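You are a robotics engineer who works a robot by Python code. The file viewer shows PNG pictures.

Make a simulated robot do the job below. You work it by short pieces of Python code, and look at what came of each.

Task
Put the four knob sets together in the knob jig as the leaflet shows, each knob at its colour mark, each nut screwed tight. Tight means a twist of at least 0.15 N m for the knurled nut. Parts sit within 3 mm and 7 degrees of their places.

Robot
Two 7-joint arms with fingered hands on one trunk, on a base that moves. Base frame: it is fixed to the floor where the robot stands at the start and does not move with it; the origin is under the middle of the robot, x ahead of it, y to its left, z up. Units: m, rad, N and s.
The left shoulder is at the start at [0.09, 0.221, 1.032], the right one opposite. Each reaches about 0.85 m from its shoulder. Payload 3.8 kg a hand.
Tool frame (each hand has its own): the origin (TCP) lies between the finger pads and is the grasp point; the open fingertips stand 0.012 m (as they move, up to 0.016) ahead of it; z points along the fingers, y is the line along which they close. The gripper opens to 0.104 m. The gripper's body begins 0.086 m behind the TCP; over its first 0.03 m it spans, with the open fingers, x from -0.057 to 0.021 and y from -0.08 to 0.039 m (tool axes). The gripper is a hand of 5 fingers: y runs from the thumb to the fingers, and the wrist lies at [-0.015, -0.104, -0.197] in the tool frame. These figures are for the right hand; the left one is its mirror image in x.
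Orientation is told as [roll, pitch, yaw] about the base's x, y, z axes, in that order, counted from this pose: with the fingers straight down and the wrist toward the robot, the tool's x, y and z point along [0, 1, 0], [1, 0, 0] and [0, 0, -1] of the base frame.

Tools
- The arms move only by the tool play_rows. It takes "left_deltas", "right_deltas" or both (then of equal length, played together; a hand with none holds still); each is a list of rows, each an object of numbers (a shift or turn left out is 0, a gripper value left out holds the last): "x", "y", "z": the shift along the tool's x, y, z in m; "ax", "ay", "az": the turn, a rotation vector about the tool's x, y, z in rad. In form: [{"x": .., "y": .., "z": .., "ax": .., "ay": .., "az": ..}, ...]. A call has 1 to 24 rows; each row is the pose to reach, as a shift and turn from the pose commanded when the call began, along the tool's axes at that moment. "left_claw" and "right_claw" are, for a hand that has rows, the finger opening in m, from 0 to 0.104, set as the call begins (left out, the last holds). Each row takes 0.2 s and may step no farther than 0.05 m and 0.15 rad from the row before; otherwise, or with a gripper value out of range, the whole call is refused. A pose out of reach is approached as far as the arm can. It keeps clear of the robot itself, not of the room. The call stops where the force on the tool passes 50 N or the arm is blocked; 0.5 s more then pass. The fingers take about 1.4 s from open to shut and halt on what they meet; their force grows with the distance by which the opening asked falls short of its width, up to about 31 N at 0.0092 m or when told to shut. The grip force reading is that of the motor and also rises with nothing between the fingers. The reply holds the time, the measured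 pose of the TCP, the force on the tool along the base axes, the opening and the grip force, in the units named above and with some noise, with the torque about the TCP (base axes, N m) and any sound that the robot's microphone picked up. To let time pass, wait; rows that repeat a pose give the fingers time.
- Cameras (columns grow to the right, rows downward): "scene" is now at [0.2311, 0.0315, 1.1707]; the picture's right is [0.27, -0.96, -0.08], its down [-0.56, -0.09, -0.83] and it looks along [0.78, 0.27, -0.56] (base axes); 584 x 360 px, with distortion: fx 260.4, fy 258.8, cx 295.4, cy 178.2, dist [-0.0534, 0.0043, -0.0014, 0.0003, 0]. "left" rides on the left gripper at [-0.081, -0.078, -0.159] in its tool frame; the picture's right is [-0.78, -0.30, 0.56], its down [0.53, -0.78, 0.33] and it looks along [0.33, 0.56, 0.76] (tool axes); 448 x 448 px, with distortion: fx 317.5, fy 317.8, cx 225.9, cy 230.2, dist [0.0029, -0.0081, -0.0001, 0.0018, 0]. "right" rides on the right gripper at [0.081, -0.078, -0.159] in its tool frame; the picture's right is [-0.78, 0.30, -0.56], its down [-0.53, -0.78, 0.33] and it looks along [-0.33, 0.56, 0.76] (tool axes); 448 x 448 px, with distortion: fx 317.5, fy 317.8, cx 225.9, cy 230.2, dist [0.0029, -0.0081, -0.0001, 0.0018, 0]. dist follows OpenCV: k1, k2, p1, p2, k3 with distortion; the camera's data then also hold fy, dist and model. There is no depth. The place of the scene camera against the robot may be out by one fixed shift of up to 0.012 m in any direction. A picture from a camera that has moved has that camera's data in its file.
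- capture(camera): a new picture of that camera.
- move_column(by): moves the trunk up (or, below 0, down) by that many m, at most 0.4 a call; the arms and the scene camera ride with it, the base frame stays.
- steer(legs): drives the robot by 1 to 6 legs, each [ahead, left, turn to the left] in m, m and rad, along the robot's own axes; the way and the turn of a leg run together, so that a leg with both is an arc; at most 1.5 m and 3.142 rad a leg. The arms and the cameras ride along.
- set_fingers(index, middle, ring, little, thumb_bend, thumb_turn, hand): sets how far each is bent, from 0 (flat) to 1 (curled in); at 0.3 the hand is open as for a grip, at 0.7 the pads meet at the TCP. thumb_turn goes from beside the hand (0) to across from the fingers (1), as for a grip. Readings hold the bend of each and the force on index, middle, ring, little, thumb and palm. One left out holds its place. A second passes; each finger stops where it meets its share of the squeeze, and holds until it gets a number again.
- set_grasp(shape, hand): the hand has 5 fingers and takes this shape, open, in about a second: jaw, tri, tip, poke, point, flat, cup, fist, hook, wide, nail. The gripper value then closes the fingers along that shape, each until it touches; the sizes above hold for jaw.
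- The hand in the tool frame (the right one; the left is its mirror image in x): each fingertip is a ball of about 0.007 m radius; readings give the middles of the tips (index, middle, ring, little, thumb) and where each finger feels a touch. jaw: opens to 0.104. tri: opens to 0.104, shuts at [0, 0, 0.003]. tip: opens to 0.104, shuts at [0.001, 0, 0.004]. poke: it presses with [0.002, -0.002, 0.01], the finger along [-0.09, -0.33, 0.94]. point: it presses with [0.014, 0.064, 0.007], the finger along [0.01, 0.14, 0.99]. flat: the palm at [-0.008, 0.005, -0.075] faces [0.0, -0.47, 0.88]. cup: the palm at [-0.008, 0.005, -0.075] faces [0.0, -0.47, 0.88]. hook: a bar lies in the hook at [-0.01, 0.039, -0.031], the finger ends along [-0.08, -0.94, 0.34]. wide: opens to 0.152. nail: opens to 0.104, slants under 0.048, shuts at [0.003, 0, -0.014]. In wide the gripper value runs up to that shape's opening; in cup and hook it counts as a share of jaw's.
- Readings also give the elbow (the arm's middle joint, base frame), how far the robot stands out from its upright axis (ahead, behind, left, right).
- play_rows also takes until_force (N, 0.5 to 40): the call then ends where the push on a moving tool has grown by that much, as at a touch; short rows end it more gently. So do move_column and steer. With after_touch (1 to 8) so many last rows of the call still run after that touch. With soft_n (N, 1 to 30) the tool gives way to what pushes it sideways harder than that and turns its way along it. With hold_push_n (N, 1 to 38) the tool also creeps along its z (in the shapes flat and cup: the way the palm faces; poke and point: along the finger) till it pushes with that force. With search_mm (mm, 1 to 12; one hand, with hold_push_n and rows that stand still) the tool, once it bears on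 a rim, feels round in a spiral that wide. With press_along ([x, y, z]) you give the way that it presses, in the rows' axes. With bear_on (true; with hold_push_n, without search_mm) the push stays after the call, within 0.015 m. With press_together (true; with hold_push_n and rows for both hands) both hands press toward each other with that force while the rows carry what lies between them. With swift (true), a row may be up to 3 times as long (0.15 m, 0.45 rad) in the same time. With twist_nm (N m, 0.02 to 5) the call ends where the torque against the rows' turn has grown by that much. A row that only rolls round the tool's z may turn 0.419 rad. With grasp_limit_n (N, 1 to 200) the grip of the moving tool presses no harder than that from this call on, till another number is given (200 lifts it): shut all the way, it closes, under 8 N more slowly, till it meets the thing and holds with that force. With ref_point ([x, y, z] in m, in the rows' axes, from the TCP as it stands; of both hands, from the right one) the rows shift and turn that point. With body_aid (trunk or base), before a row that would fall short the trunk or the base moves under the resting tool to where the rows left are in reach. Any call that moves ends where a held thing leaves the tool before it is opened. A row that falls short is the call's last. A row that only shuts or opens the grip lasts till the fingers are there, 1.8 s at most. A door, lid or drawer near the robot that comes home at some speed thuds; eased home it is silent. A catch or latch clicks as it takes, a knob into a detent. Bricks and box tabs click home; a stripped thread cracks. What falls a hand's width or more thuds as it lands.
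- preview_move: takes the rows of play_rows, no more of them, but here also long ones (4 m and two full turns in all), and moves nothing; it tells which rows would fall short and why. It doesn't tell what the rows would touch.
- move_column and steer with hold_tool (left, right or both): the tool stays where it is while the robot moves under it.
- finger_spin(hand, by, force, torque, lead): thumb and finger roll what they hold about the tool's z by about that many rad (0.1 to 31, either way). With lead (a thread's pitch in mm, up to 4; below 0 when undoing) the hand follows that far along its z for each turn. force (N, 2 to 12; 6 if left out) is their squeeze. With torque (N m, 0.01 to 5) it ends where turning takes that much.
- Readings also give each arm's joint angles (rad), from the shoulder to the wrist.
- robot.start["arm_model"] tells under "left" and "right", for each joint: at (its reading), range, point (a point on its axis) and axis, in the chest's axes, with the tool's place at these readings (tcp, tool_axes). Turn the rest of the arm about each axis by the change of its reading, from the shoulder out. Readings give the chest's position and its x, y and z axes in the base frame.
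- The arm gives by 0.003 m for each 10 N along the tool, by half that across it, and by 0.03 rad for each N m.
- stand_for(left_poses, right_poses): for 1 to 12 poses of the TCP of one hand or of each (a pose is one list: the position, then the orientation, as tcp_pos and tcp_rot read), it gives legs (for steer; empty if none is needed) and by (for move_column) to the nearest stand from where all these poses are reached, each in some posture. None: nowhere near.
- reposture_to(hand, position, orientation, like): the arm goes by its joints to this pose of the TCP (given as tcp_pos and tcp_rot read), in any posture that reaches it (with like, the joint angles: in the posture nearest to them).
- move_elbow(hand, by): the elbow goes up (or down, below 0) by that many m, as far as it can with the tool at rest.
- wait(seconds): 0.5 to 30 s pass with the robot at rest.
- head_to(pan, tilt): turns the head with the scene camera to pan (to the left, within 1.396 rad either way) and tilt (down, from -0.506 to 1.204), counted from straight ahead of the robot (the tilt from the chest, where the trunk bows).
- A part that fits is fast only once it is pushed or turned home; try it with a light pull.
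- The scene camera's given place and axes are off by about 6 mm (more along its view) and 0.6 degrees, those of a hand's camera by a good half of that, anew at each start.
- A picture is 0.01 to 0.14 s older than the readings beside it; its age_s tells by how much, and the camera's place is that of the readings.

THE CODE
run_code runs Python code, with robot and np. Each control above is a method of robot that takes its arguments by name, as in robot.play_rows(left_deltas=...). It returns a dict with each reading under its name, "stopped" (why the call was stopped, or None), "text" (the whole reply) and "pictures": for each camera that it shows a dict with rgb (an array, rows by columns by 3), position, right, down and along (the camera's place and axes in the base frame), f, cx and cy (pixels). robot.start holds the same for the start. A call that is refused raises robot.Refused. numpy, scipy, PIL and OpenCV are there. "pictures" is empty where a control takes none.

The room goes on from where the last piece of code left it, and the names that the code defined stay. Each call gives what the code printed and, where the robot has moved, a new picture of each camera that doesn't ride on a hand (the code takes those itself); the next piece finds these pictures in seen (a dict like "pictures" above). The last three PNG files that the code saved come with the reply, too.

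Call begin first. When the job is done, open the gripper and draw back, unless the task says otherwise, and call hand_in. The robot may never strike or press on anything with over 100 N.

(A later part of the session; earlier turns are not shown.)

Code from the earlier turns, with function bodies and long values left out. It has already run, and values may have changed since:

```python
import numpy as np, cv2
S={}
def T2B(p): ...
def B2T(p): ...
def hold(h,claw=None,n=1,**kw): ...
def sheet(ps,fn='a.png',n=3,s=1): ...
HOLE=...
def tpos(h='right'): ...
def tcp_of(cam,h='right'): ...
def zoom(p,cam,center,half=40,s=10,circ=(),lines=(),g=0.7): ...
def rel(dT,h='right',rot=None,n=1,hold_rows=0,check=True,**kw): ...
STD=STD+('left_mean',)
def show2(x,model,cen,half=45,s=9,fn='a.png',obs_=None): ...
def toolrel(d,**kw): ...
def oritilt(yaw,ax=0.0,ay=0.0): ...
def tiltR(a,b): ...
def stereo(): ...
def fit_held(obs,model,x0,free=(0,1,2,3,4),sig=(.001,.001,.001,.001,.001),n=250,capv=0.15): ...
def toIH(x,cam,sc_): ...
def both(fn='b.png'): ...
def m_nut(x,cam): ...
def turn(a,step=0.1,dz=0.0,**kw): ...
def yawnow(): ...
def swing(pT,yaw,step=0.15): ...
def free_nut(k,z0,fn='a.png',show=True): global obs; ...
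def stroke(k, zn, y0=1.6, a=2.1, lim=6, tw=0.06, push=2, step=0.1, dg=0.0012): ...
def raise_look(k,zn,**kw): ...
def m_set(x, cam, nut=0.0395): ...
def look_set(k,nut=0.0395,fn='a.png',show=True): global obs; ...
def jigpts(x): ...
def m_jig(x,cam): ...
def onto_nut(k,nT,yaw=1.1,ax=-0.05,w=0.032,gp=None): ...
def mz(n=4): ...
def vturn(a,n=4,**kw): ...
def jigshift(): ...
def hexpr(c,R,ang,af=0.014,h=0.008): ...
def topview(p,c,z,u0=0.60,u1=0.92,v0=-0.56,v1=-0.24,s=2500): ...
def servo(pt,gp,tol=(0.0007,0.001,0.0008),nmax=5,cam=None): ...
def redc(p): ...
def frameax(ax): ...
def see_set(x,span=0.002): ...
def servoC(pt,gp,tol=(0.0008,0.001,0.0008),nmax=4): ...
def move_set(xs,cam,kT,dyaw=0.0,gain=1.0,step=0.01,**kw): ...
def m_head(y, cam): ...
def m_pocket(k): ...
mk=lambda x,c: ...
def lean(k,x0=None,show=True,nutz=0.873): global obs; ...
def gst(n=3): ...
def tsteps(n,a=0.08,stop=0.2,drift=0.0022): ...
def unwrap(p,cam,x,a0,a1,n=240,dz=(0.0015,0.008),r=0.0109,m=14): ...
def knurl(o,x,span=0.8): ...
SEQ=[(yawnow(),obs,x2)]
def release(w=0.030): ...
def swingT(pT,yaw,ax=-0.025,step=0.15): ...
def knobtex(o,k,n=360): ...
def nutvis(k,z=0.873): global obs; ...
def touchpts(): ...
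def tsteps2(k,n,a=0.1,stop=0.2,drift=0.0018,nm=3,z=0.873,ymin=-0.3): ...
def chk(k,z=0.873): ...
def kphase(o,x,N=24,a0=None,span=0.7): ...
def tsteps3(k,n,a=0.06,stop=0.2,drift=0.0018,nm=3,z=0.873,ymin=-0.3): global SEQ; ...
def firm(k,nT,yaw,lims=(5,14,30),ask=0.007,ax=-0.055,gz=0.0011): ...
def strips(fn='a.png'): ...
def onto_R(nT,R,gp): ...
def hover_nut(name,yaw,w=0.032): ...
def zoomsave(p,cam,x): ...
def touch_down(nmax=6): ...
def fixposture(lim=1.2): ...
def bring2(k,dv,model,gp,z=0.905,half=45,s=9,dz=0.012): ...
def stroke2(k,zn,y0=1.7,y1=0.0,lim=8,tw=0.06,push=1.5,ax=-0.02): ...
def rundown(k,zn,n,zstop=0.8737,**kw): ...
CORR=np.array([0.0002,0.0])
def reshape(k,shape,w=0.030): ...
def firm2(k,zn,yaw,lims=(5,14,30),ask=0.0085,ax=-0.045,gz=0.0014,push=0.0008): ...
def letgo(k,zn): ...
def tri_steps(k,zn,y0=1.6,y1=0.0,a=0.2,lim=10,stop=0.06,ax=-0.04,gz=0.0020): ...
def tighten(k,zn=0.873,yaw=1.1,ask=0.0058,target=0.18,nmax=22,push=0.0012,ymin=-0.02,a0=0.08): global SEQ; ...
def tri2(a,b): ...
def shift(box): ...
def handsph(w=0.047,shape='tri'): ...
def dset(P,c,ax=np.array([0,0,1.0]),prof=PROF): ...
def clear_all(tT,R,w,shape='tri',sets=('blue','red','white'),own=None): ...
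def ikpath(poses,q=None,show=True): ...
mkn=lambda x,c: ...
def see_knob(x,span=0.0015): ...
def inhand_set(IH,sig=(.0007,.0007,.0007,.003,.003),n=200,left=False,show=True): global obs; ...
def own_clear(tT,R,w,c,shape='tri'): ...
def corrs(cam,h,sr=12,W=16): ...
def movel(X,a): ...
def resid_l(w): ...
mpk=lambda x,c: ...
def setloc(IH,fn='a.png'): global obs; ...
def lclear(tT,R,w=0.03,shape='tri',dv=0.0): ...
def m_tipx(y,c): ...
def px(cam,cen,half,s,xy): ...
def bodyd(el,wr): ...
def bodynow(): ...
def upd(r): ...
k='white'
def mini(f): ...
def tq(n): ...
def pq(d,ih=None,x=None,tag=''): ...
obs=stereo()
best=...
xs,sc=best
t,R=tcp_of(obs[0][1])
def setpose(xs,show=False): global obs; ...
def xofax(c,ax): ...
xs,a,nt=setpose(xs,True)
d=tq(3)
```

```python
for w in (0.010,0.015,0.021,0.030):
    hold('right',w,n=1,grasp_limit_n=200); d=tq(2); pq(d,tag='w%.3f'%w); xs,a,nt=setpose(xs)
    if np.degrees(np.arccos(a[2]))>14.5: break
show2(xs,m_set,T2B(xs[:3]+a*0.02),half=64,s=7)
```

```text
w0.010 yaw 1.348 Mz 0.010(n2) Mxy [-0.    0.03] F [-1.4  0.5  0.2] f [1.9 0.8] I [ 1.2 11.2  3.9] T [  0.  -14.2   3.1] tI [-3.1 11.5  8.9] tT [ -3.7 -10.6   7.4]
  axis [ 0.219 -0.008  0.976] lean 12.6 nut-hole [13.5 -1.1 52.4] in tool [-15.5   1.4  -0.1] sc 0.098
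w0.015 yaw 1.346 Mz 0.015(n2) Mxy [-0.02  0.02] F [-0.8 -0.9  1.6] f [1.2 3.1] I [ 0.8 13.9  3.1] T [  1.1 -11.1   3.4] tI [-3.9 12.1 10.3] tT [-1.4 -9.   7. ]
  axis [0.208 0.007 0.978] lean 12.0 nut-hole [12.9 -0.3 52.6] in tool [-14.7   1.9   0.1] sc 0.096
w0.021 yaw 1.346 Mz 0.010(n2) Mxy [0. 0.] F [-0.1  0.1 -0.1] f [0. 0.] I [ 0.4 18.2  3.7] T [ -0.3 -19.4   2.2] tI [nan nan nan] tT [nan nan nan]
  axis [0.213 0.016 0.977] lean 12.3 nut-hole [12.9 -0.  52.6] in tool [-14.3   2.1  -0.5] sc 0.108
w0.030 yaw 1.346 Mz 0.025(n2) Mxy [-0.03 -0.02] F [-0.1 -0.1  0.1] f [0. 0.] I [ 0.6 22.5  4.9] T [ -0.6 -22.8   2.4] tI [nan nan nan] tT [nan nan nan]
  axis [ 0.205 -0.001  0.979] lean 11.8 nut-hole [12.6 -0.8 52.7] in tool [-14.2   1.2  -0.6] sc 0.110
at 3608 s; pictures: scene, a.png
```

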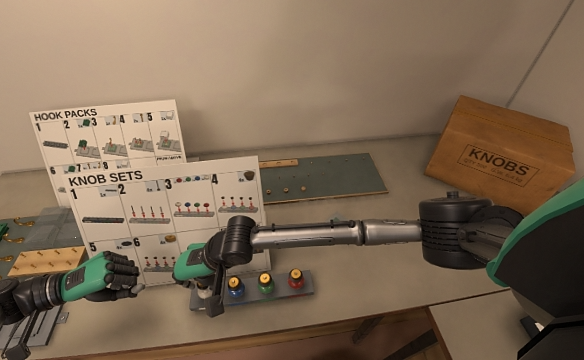

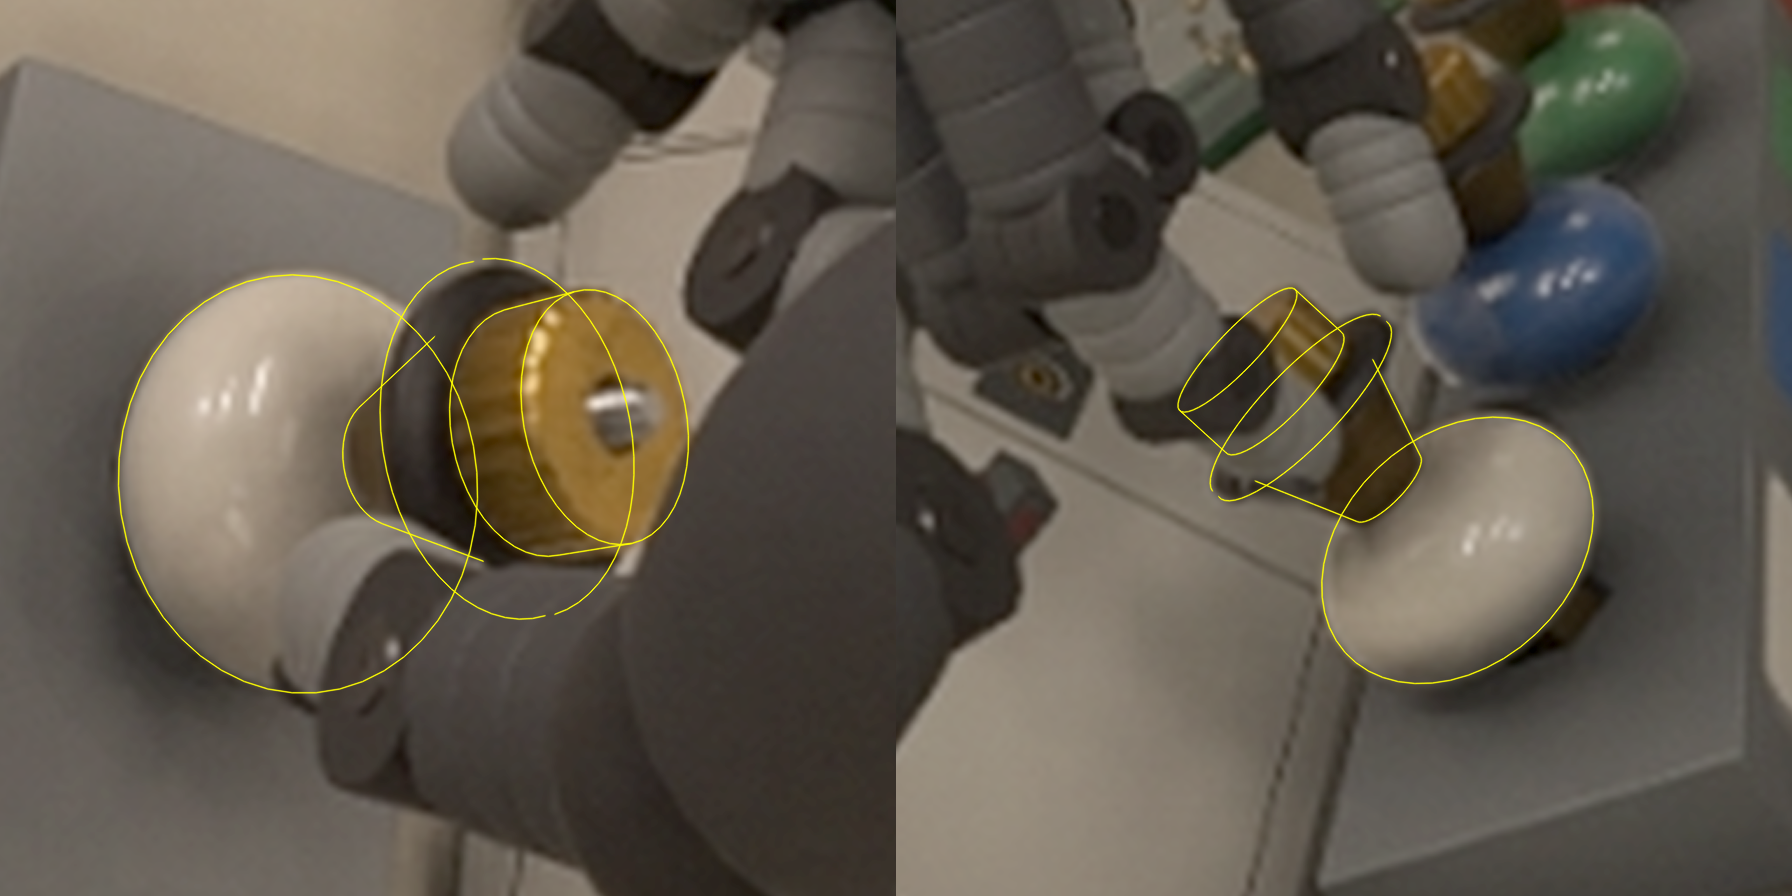

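```python
R=oritilt(1.35,-0.02,0); gp=np.array([-0.0002+0.0004,-0.0002,0.0020])
print(clear_all(nt+[0,0,0.002],R,0.03,'tip',['blue']))
t,Rn=tcp_of(obs[0][1]); e=Rn.T@(T2B(nt)-t)-gp; print(np.round(e*1000,1))
r=toolrel(np.array([0,0,-0.003]),n=3,until_force=2); print(r['stopped'])
r=toolrel(np.array([e[0],e[1],0]),n=10,until_force=2); print(r['stopped'])
for i in range(4):
    xs,a,nt=setpose(xs); t,Rn=tcp_of(obs[0][1]); e=Rn.T@(T2B(nt)-t)-gp; print('e',np.round(e*1000,1))
    if (np.abs(e)<[0.0006,0.0008,0.0005]).all(): break
    r=toolrel(e*0.8,n=3,until_force=2); print(r['stopped'])
show2(xs,m_set,T2B(xs[:3]+a*0.03),half=50,s=9)
```

```text
{'blue': 22.7, 'leaf': 34.9, 'jig': 42.1, 'table': 64.1}
[-14.4   1.4  -2.6]
None
None
  axis [ 0.21  -0.003  0.978] lean 12.1 nut-hole [12.8 -0.8 52.4] in tool [-0.2 -0.1  2.3] sc 0.124
e [-0.4  0.1  0.3]
at 3612 s; pictures: scene, a.png
```

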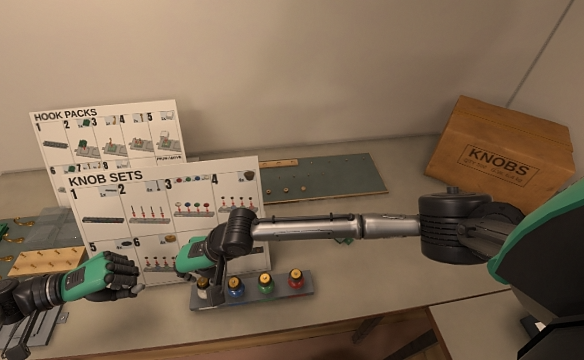

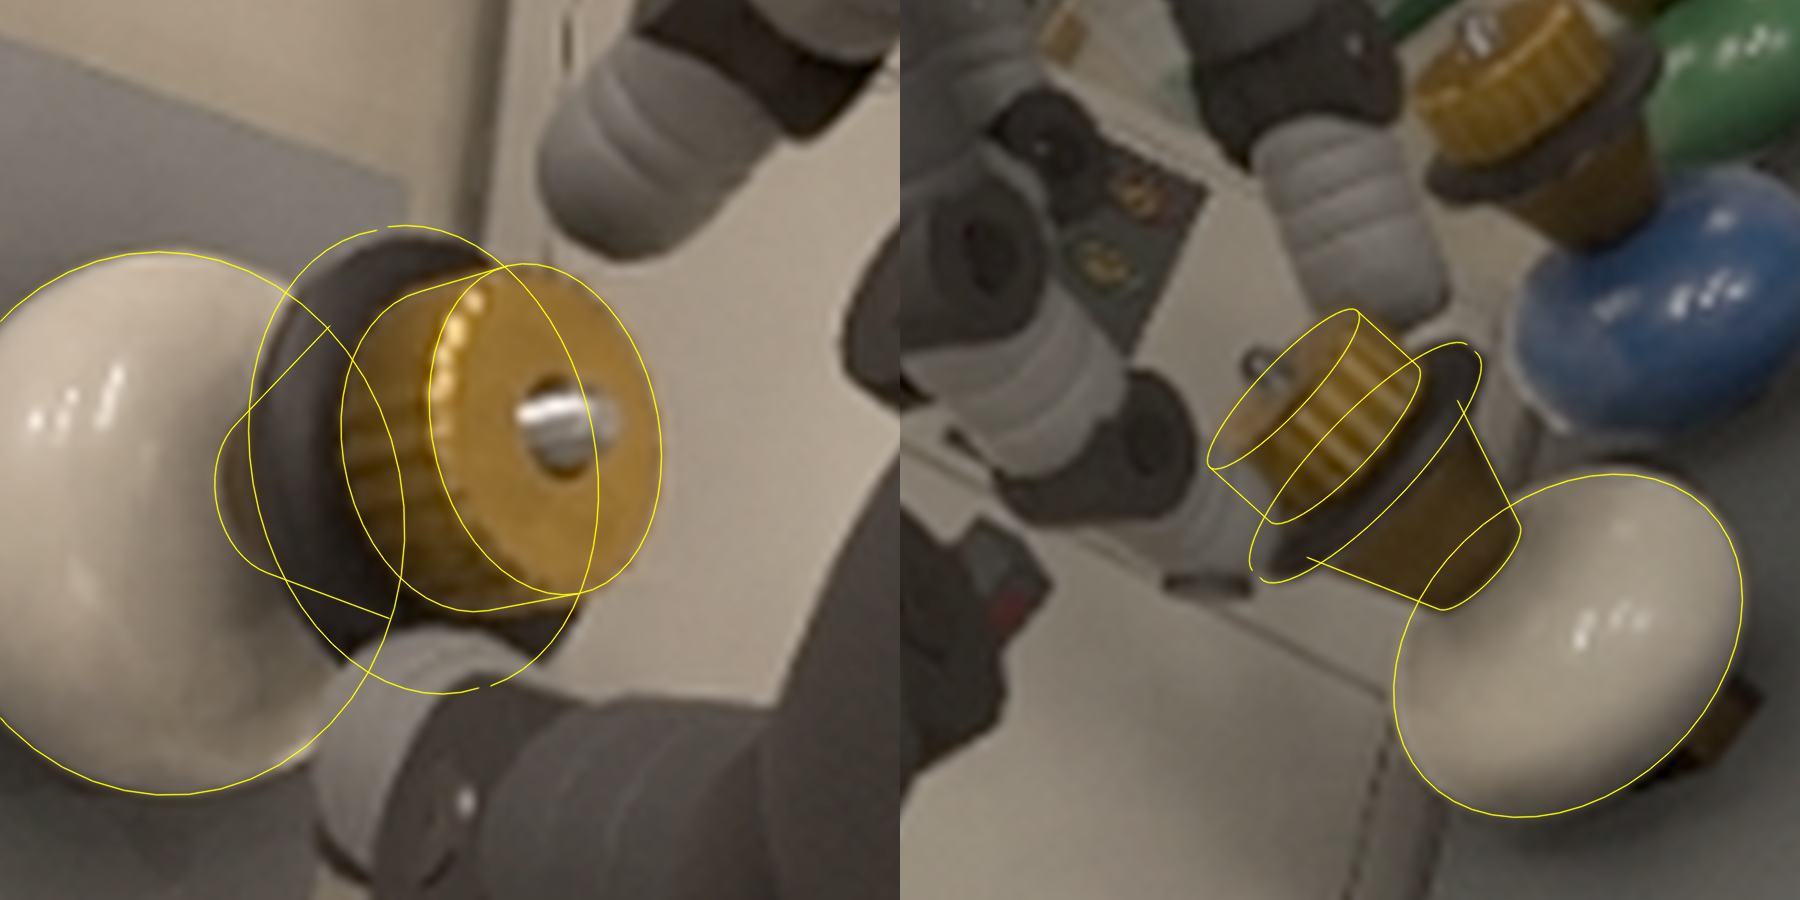

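```python
hold('right',0.010,n=3,grasp_limit_n=5); d=tq(2); pq(d,tag='grip'); xs,a,nt=setpose(xs)
tgt=np.r_[HOLE[k][:2]+CORR,0.873]
for j,fr in enumerate((0.35,0.5,1.0)):
    dd=(tgt-nt)*fr; dd[2]=0 if j<2 else -0.0004
    r=rel(dd,n=5,until_force=4); d=tq(2); pq(d,tag=str(r['stopped'])[:10]); xs,a,nt=setpose(xs)
    if r['stopped'] or min(d['f'])<1.5: break
show2(xs,m_set,T2B(xs[:3]+a*0.02),half=56,s=8)
```

```text
grip yaw 1.346 Mz -0.015(n2) Mxy [-0.02  0.01] F [0.  0.1 0.2] f [4.5 4.4] I [ 1.  16.7  5. ] T [ -0.1 -16.3   2.7] tI [ 1.2 10.9  3. ] tT [ -0.2 -11.    3.1]
  axis [ 0.195 -0.006  0.981] lean 11.2 nut-hole [12.1 -1.1 52.4] in tool [ 0.4 -0.5  2.1] sc 0.115
None yaw 1.346 Mz -0.015(n2) Mxy [-0.02 -0.  ] F [-0.1  0.1  0.1] f [4.4 4.3] I [ 1.  16.7  5. ] T [ -0.1 -16.3   2.7] tI [ 0.9 11.2  3. ] tT [ -1.1 -11.    3.2]
  axis [ 0.129 -0.005  0.992] lean 7.4 nut-hole [ 8.3 -1.  53. ] in tool [ 0.4 -0.4  2.3] sc 0.114
None yaw 1.346 Mz -0.005(n2) Mxy [ 0.   -0.01] F [ 0.  -0.1 -0.1] f [4.4 4.2] I [ 1.3 14.5  4.4] T [ -0.1 -16.3   2.7] tI [ 1.2 11.1  3.8] tT [ -1.2 -11.    2.5]
  axis [ 0.055 -0.     0.998] lean 3.2 nut-hole [ 4.2 -0.6 53.4] in tool [ 0.1 -0.6  2.3] sc 0.110
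None yaw 1.346 Mz -0.015(n2) Mxy [ 0.02 -0.01] F [ 0.4  0.  -0. ] f [4.2 4.2] I [ 1.3 14.5  4.4] T [ -0.1 -16.3   2.7] tI [ 1.2 11.5  3.8] tT [ -1.1 -10.6   2.9]
  axis [-0.006  0.016  1.   ] lean 1.0 nut-hole [ 0.6  0.2 52.5] in tool [ 0.5 -0.8  2.5] sc 0.109
at 3624 s; pictures: scene, a.png
```

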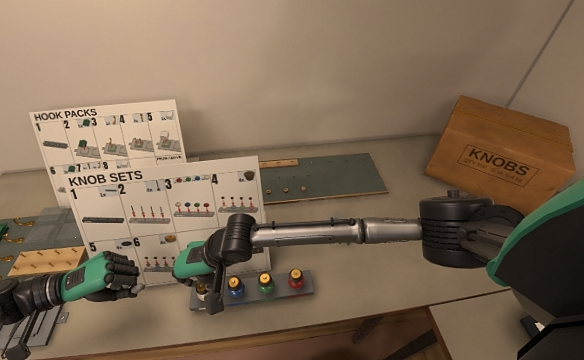

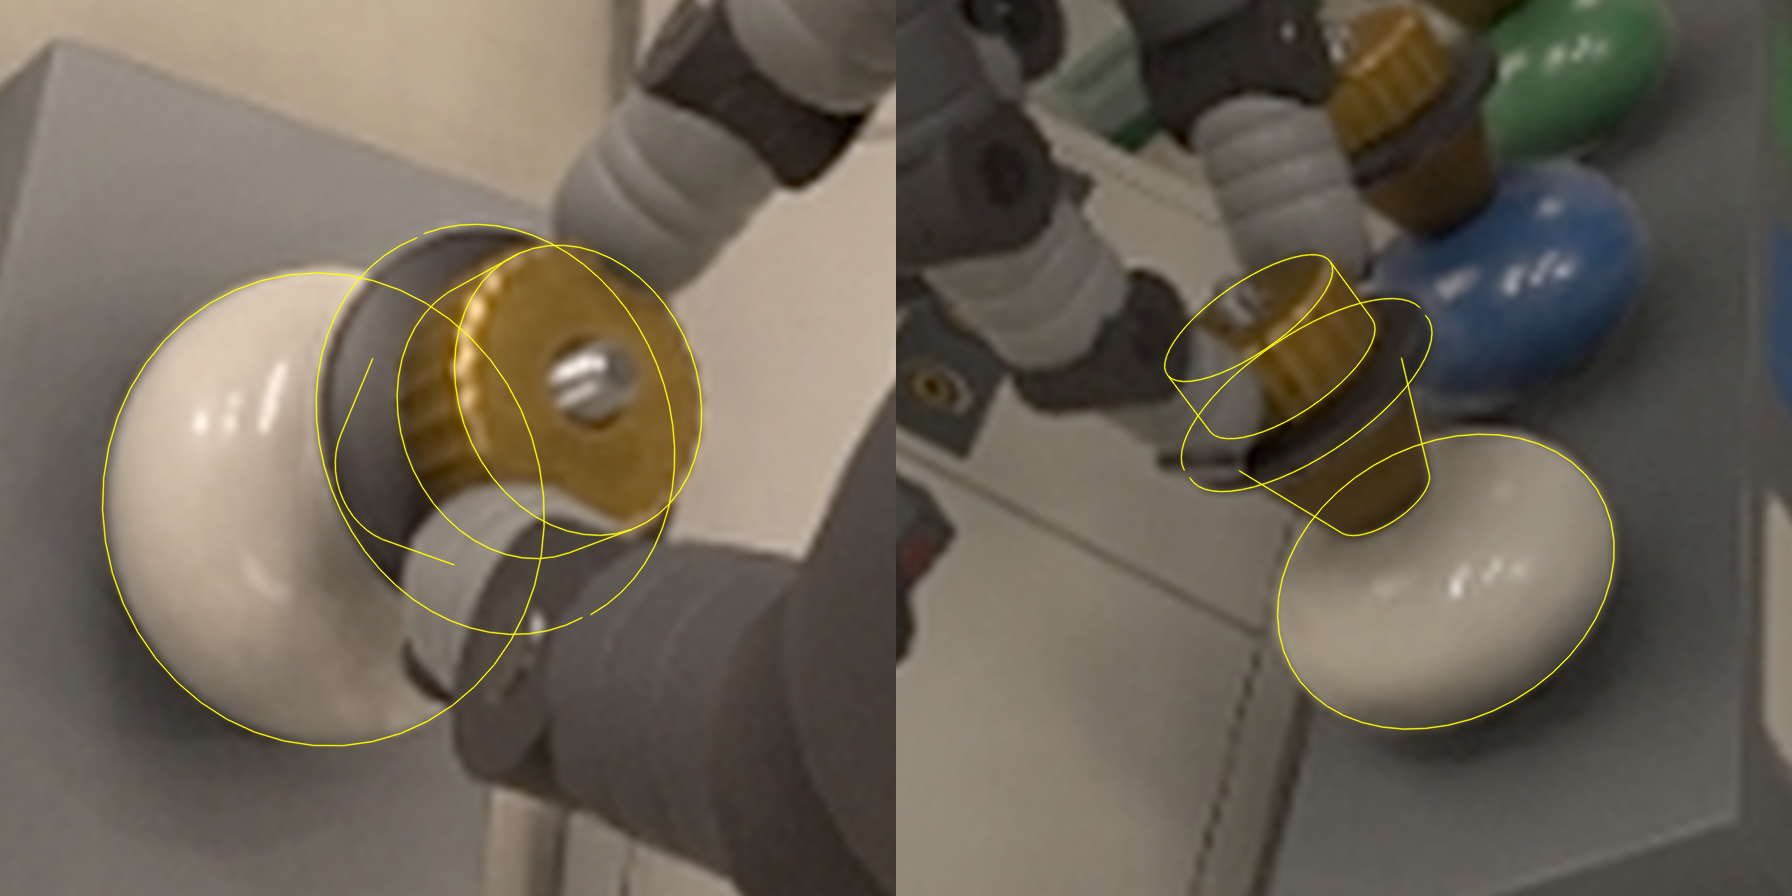

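```python
hold('right',0.030,n=1,grasp_limit_n=200); x,ih=chk(k)
def state(n,tag,zn=0.873):
    d=tq(n); x,ih,sc=nutvis(k,zn); d['ih']=ih*1000; d['x']=x; d['sc']=sc; pq(d,ih,x,tag); return d
def grip5(k,yaw,gz=0.0021,ax=-0.035,gx=-0.0001,ask=0.0055):
    nT=np.r_[HOLE[k][:2]+CORR,0.873]
    if tpos()[2]<0.885 and abs(yawnow()-yaw)>0.05: swingT(np.r_[nT[:2],0.8765],yaw,ax=ax)
    onto_nut(k,nT,yaw=yaw,ax=ax,w=0.030,gp=np.array([gx,-0.0001,gz]))
    hold('right',ask,n=3,grasp_limit_n=5); return state(6,'5N')
d=grip5(k,1.35)
if abs(d['ih'][0]+0.1)<0.7:
    hold('right',None,n=2,grasp_limit_n=12); d=state(8,'12N')
show2(d['x'],m_nut,T2B(d['x'][:3]-[0,0,0.006]),half=36,s=12)
```

```text
yaw 1.348 M [0.01  0.    0.005] F [-0.1  0.  -0.1] w 0.0304 f 0.0 0.0 0.0 I [-0.1 23.5  4. ] T [  0.2 -23.1   3.1] 
    nut in tool [ 0.3 -1.   3.5] off [ 0.2 -0. ] 0.8729 0.125
nut - wanted, tool mm [-0.3  0.1 -0.2] 4
5N yaw 1.349 Mz 0.003(n6) Mxy [0. 0.] F [ 0.2 -0.1  0.7] f [5.8 5.8] I [ 1.2 14.9  5.6] T [  0.2 -15.8   2.5] tI [ 0.7 10.9  5.3] tT [ -0.1 -10.7   3.6] nut [0.6 0.6 2.2] [-0.6  0.8] 0.8728
at 3639 s; pictures: scene, a.png
```

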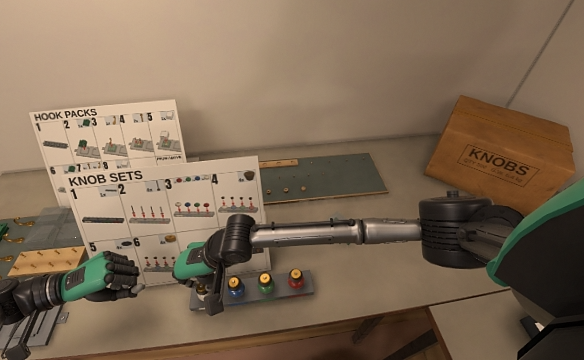

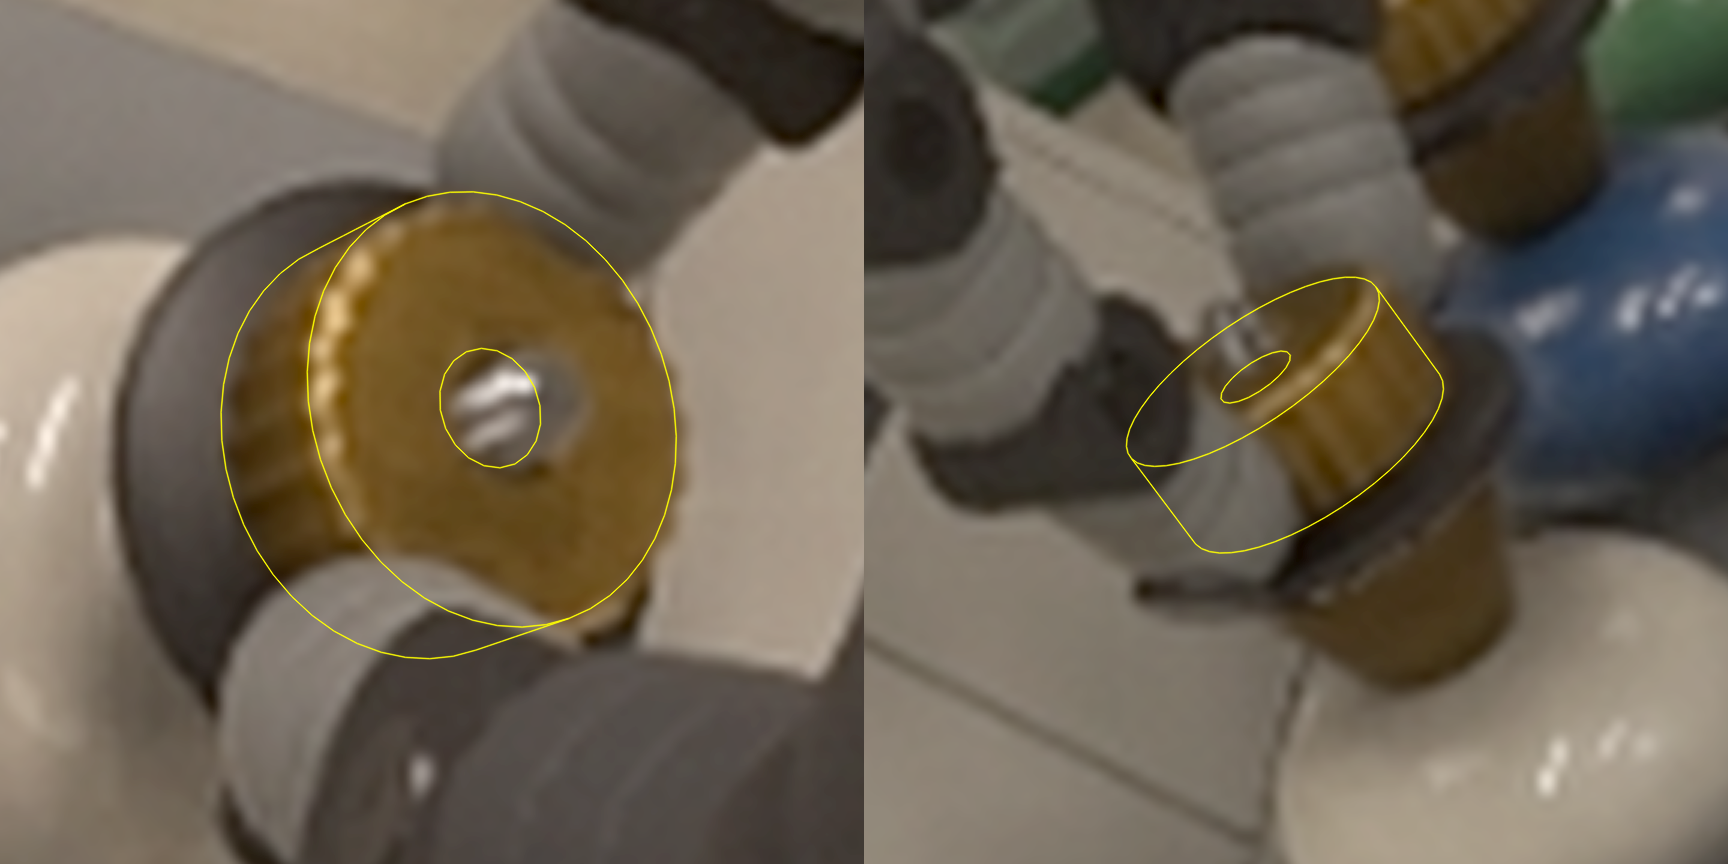

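```python
hold('right',None,n=2,grasp_limit_n=12); d=state(8,'12N')
if abs(d['ih'][0]-0.3)<0.8 and abs(d['tp'][0][1])<11.4 and abs(d['tp'][1][1])<11.4:
    hold('right',None,n=2,grasp_limit_n=17); d=state(8,'17N')
show2(d['x'],m_nut,T2B(d['x'][:3]-[0,0,0.006]),half=36,s=12)
```

```text
12N yaw 1.348 Mz -0.005(n8) Mxy [-0.01  0.  ] F [0.1 0.1 0.1] f [12.4 12.4] I [ 0.3 14.9  4.3] T [  0.2 -15.8   3.1] tI [ 0.9 10.   3.9] tT [  0.1 -11.2   3. ] nut [-0.3  0.3  2. ] [0.2 0.4] 0.8728
17N yaw 1.350 Mz 0.011(n8) Mxy [-0.03 -0.  ] F [ 0.2 -0.1  1.6] f [15.3 16.3] I [ 1.  11.1  2.6] T [ -1.8 -12.1   2.9] tI [ 1.1 10.6  3. ] tT [ -1.2 -11.    3. ] nut [-0.4  0.1  2.6] [0.1 0. ] 0.8729
at 3649 s; pictures: scene, a.png
```

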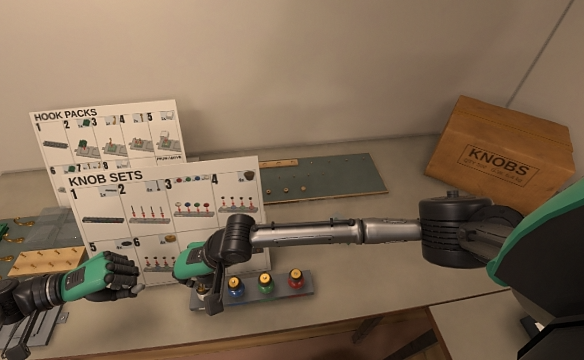

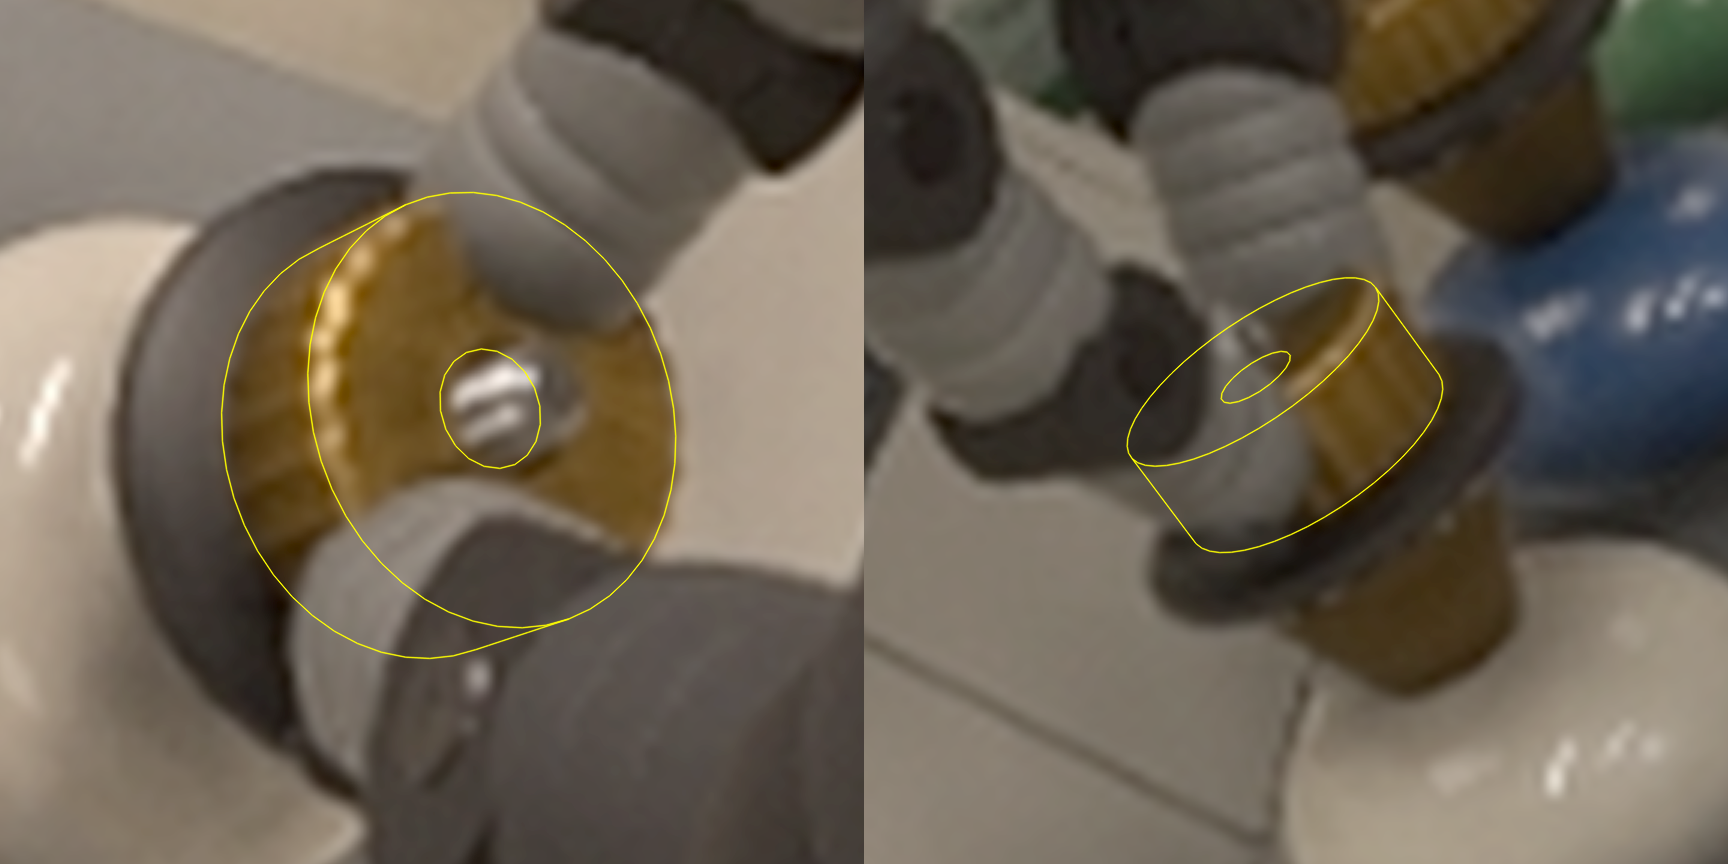

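```python
upd(robot.wait(seconds=0.5)); print('\n'.join(l for l in S['text'].split('\n') if l.startswith('right') or not l.startswith(STD)))
d=state(4,'again')
sheet([zoom(p,c,T2B(d['x'][:3]-[0,0,0.004]),half=56,s=8,g=0.55) for p,c,m in obs],'a.png',n=2)
```

```text
right_tcp_pos: [0.7291, 0.0691, 0.8761]
right_tcp_rot: [0.003, -0.031, 1.575]
right_force: [-0.3, 0.1, 1.7]
right_mean force: [0.71, -0.22, 1.53]
right_moment: [0.03, -0.01, -0.02]
right_width: 0.0111
right_finger_force: 17.2
right_shape: tip
right_bend: [0.67, 1.0, 1.0, 1.0, 0.67, 1.0]
right_finger forces: [15.3, 0.0, 0.0, 0.0, 16.3, 0.0]
right_fingertips: [[0.001, 0.0111, 0.0026], [-0.0082, -0.0014, -0.0583], [-0.0253, -0.0036, -0.0658], [-0.0372, -0.0046, -0.0703], [-0.002, -0.0116, 0.0028]]
right_touch: [[0.0014, 0.01, 0.0038], -, -, -, [-0.0028, -0.0114, 0.0028]]
right_joint angles: [0.621, 0.517, -1.283, 1.688, 0.689, -0.756, 0.087]
right_elbow: [0.7474, -0.3658, 1.1351]
stops so far: 1
again yaw 1.350 Mz 0.007(n4) Mxy [-0.01  0.01] F [-0.2 -0.1  1.7] f [15.3 16.2] I [ 1.  11.1  2.6] T [ -2.  -11.6   2.8] tI [ 1.  10.8  3.2] tT [ -2.2 -11.4   3.1] nut [-0.3  0.   2.4] [-0.  -0.1] 0.8731
at 3652 s; pictures: scene, a.png
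```

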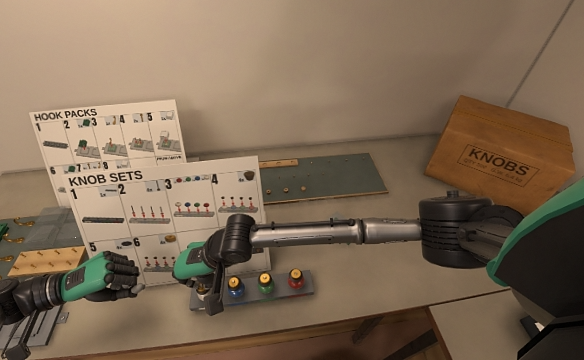

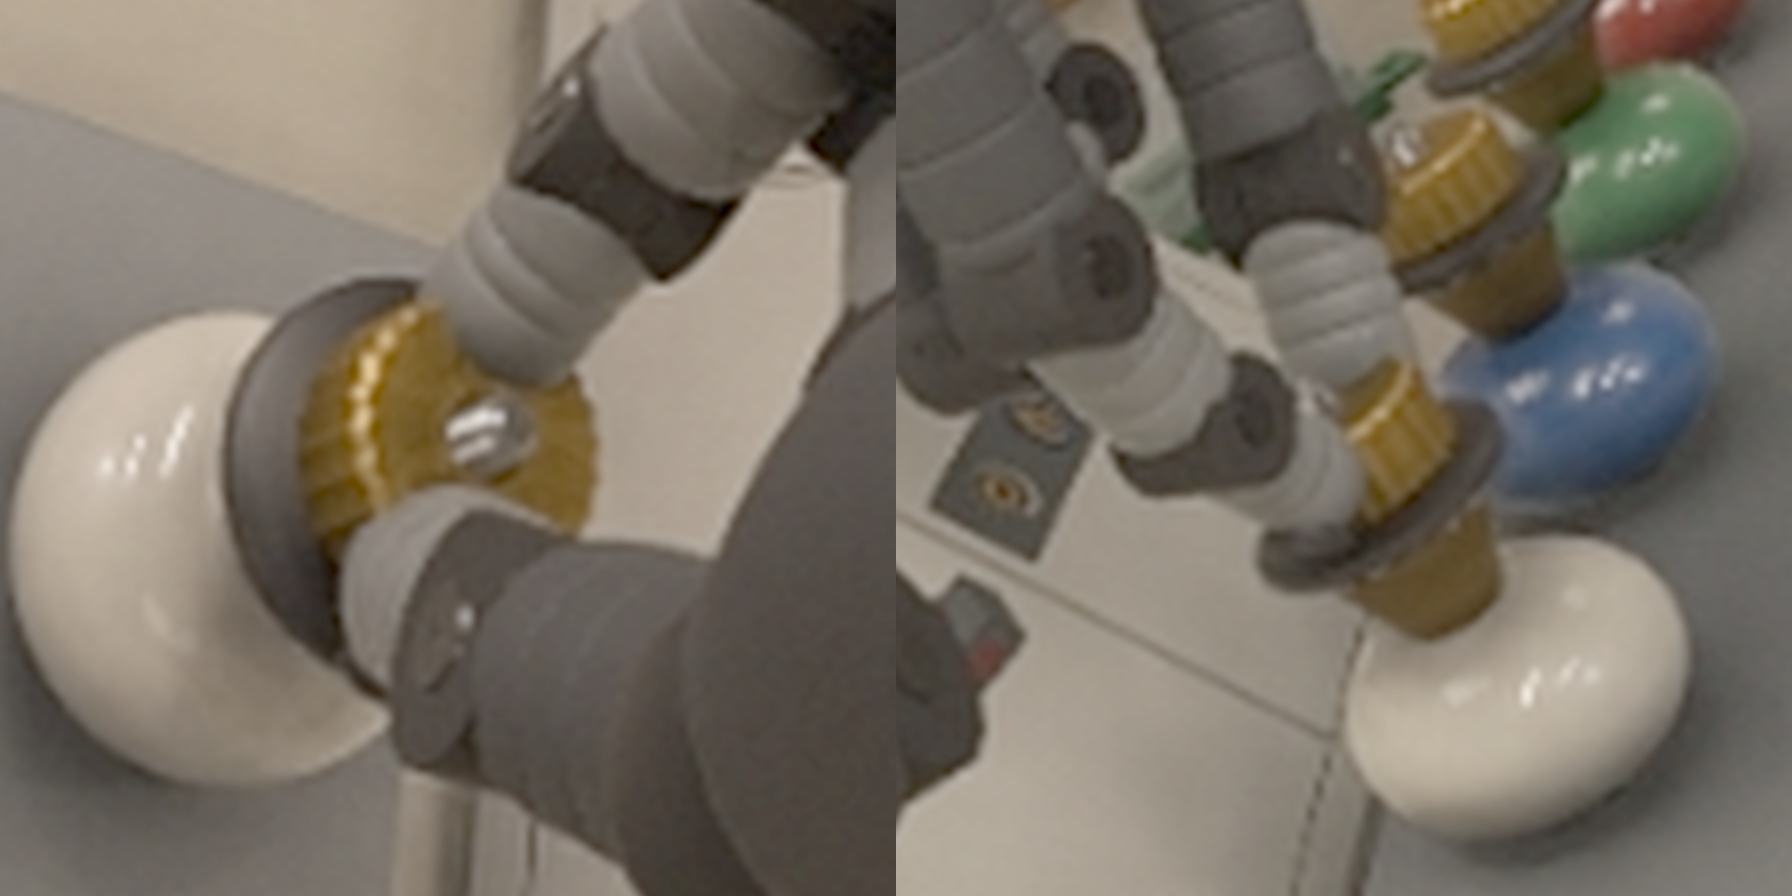

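```python
LOG=[]
def step(a,n,tag=''):
    r=vturn(a,n=2); d=state(n,'a%.3f'%a+(' STOP' if r['stopped'] else '')); LOG.append((k,yawnow(),d,obs)); return d
def okd(d,lim=1.3):
    mid=d['T'][:,0].mean(); return abs(d['ih'][0]+0.4-mid)<lim+0.5 and abs(d['ih'][0])<lim+0.3 and min(d['fl'])>0.6*max(d['f']) and min(d['fl'])>8 and d['sc']>0.06
for i in range(4):
    d=step(0.05,4)
    if not okd(d) or d['m']>0.07: break
sheet([zoom(p,c,T2B(d['x'][:3]-[0,0,0.004]),half=45,s=10,g=0.6) for p,c,m in obs],'a.png',n=2)
```

```text
a0.050 yaw 1.302 Mz 0.010(n4) Mxy [-0.06  0.02] F [ 0.1 -0.7  2.7] f [15.2 17.9] I [ 1.  11.1  2.6] T [ -0.5 -12.1   3.2] tI [ 1.  11.3  3.1] tT [ -0.7 -11.    3.8] nut [ 0.1 -0.3  2.6] [ 0.3 -0.2] 0.8726
a0.050 yaw 1.254 Mz 0.005(n4) Mxy [-0.06  0.  ] F [-0.1 -0.6  2.9] f [15.3 17.2] I [ 1.  11.1  2.6] T [ -2.6 -11.9   3. ] tI [ 0.8 11.1  3.4] tT [ -1.8 -11.1   4.1] nut [-0.3 -0.   2.7] [0.4 0.1] 0.8729
a0.050 yaw 1.203 Mz 0.028(n4) Mxy [-0.04  0.  ] F [-0.3 -0.7  3.1] f [15.3 17.2] I [ 1.  11.2  2.6] T [ -2.  -12.1   3.2] tI [ 1.2 10.6  3.5] tT [ -1.4 -10.8   4.1] nut [-1.5 -0.   2.1] [ 1.5 -0.6] 0.8729
a0.050 yaw 1.148 Mz 0.007(n4) Mxy [0.02 0.01] F [-0.   0.3  3.3] f [12.6 11. ] I [ 1.4 11.   3.9] T [ -2.4 -12.    2.6] tI [ 1.8 10.4  4.8] tT [ -2.4 -10.6   4.3] nut [ 1.1 -0.2  2.4] [-0.1  0.4] 0.8728
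at 3666 s; pictures: scene, a.png
```

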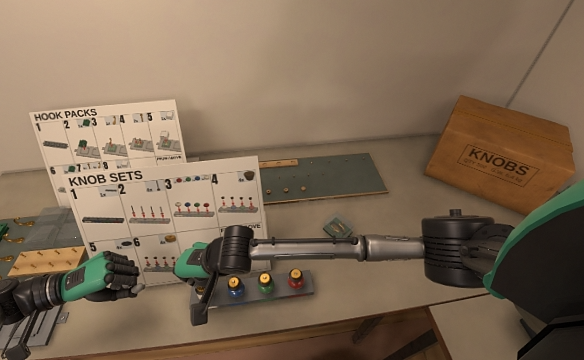

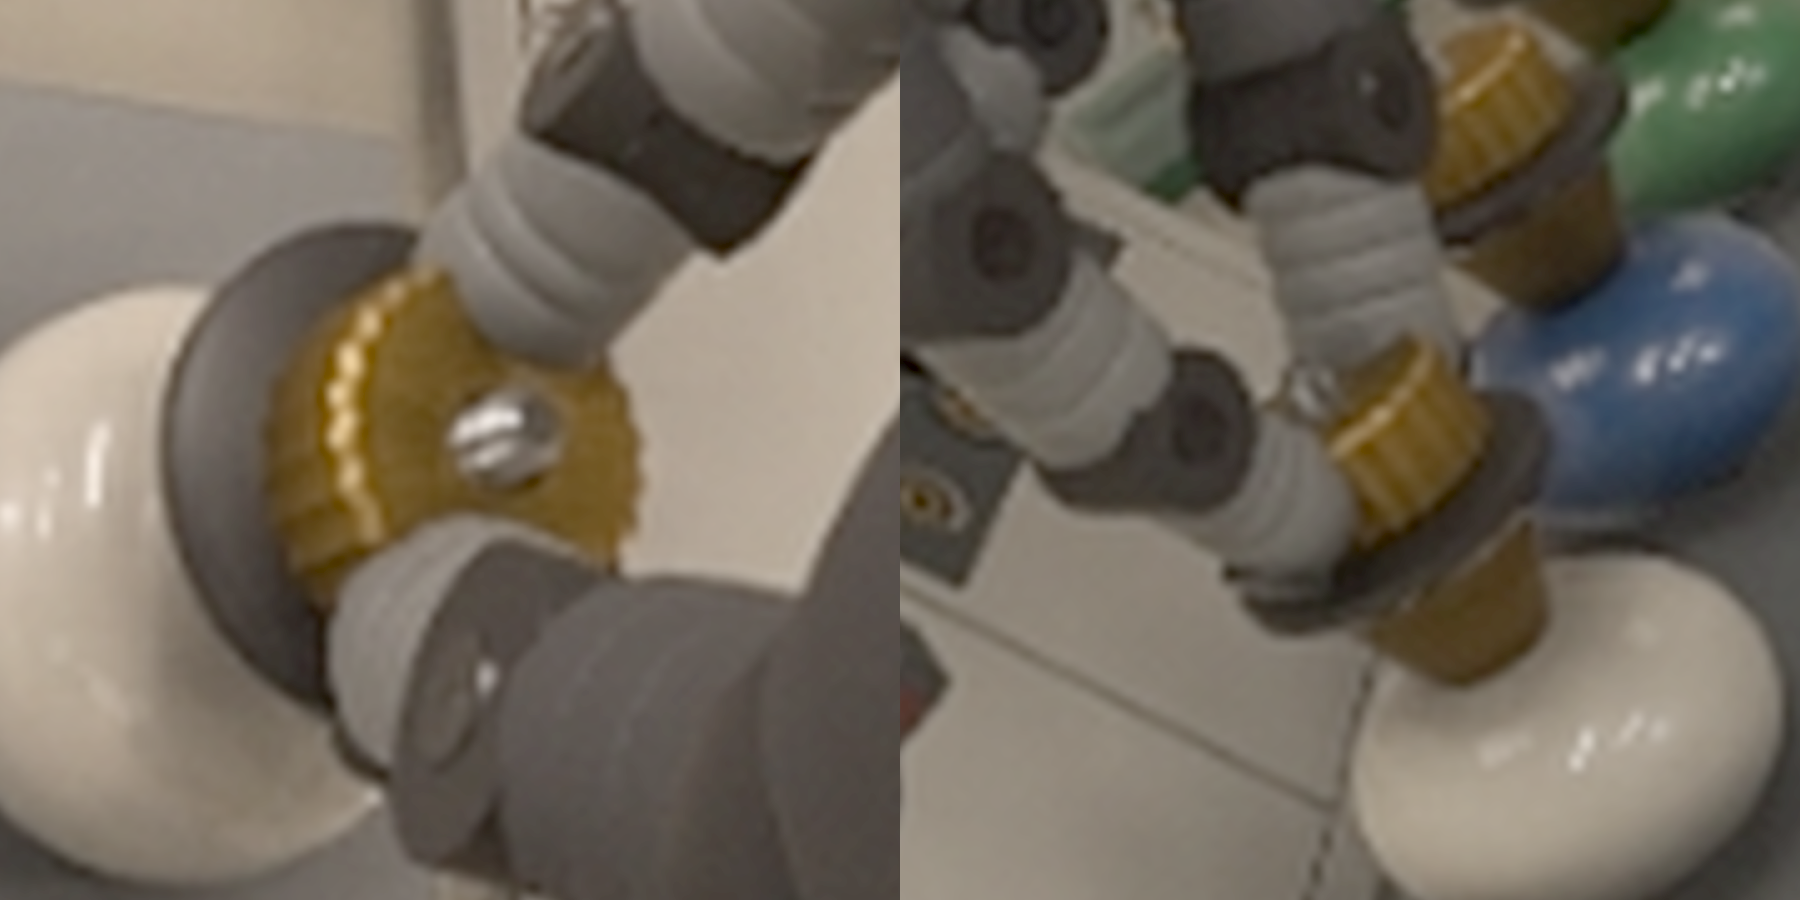

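```python
for yw,ob_,x_,m_ in SEQ:
    T=np.array(ob_[0][0]['tips'])*1000; print(round(yw,2),m_,np.round(T[0],1),np.round(T[4],1),np.round(toIH(x_,ob_[0][1],12)[0]*1000,1))
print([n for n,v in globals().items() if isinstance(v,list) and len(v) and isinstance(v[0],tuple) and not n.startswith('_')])
print(robot.start.keys())
ims=[]
for yw,ob_,x_,m_ in SEQ[-4:]:
    ims+= [zoom(p,c,T2B(np.r_[HOLE['green'][:2],0.869]),half=40,s=5.5,g=0.6) for p,c,m in ob_]
sheet(ims,'a.png',n=4)
```

```text
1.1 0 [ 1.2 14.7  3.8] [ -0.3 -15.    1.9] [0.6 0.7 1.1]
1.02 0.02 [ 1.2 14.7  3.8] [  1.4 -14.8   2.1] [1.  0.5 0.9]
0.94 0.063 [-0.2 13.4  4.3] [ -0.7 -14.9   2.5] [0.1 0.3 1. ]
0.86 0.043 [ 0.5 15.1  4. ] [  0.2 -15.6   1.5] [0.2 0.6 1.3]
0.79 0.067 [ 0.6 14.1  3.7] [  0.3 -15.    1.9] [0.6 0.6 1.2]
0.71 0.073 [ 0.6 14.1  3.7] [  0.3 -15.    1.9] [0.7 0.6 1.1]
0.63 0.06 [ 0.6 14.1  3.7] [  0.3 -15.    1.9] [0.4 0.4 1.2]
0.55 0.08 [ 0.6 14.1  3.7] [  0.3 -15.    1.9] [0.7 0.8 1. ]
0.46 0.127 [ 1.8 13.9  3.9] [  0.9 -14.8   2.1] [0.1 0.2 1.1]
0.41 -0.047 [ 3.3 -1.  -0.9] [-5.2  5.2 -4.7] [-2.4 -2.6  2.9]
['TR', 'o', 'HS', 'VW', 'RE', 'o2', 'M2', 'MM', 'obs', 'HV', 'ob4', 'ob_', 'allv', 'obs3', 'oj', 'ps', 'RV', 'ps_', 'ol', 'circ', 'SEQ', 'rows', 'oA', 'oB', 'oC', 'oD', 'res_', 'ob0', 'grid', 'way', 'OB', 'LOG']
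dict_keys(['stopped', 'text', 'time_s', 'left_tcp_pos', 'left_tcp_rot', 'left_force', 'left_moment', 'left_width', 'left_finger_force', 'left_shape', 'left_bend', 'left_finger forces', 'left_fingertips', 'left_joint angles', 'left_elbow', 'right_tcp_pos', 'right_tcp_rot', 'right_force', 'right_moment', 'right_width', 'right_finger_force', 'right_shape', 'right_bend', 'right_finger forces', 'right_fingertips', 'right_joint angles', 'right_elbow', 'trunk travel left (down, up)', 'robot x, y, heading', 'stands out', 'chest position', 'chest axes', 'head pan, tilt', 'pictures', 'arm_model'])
at 3666 s; pictures: a.png
```

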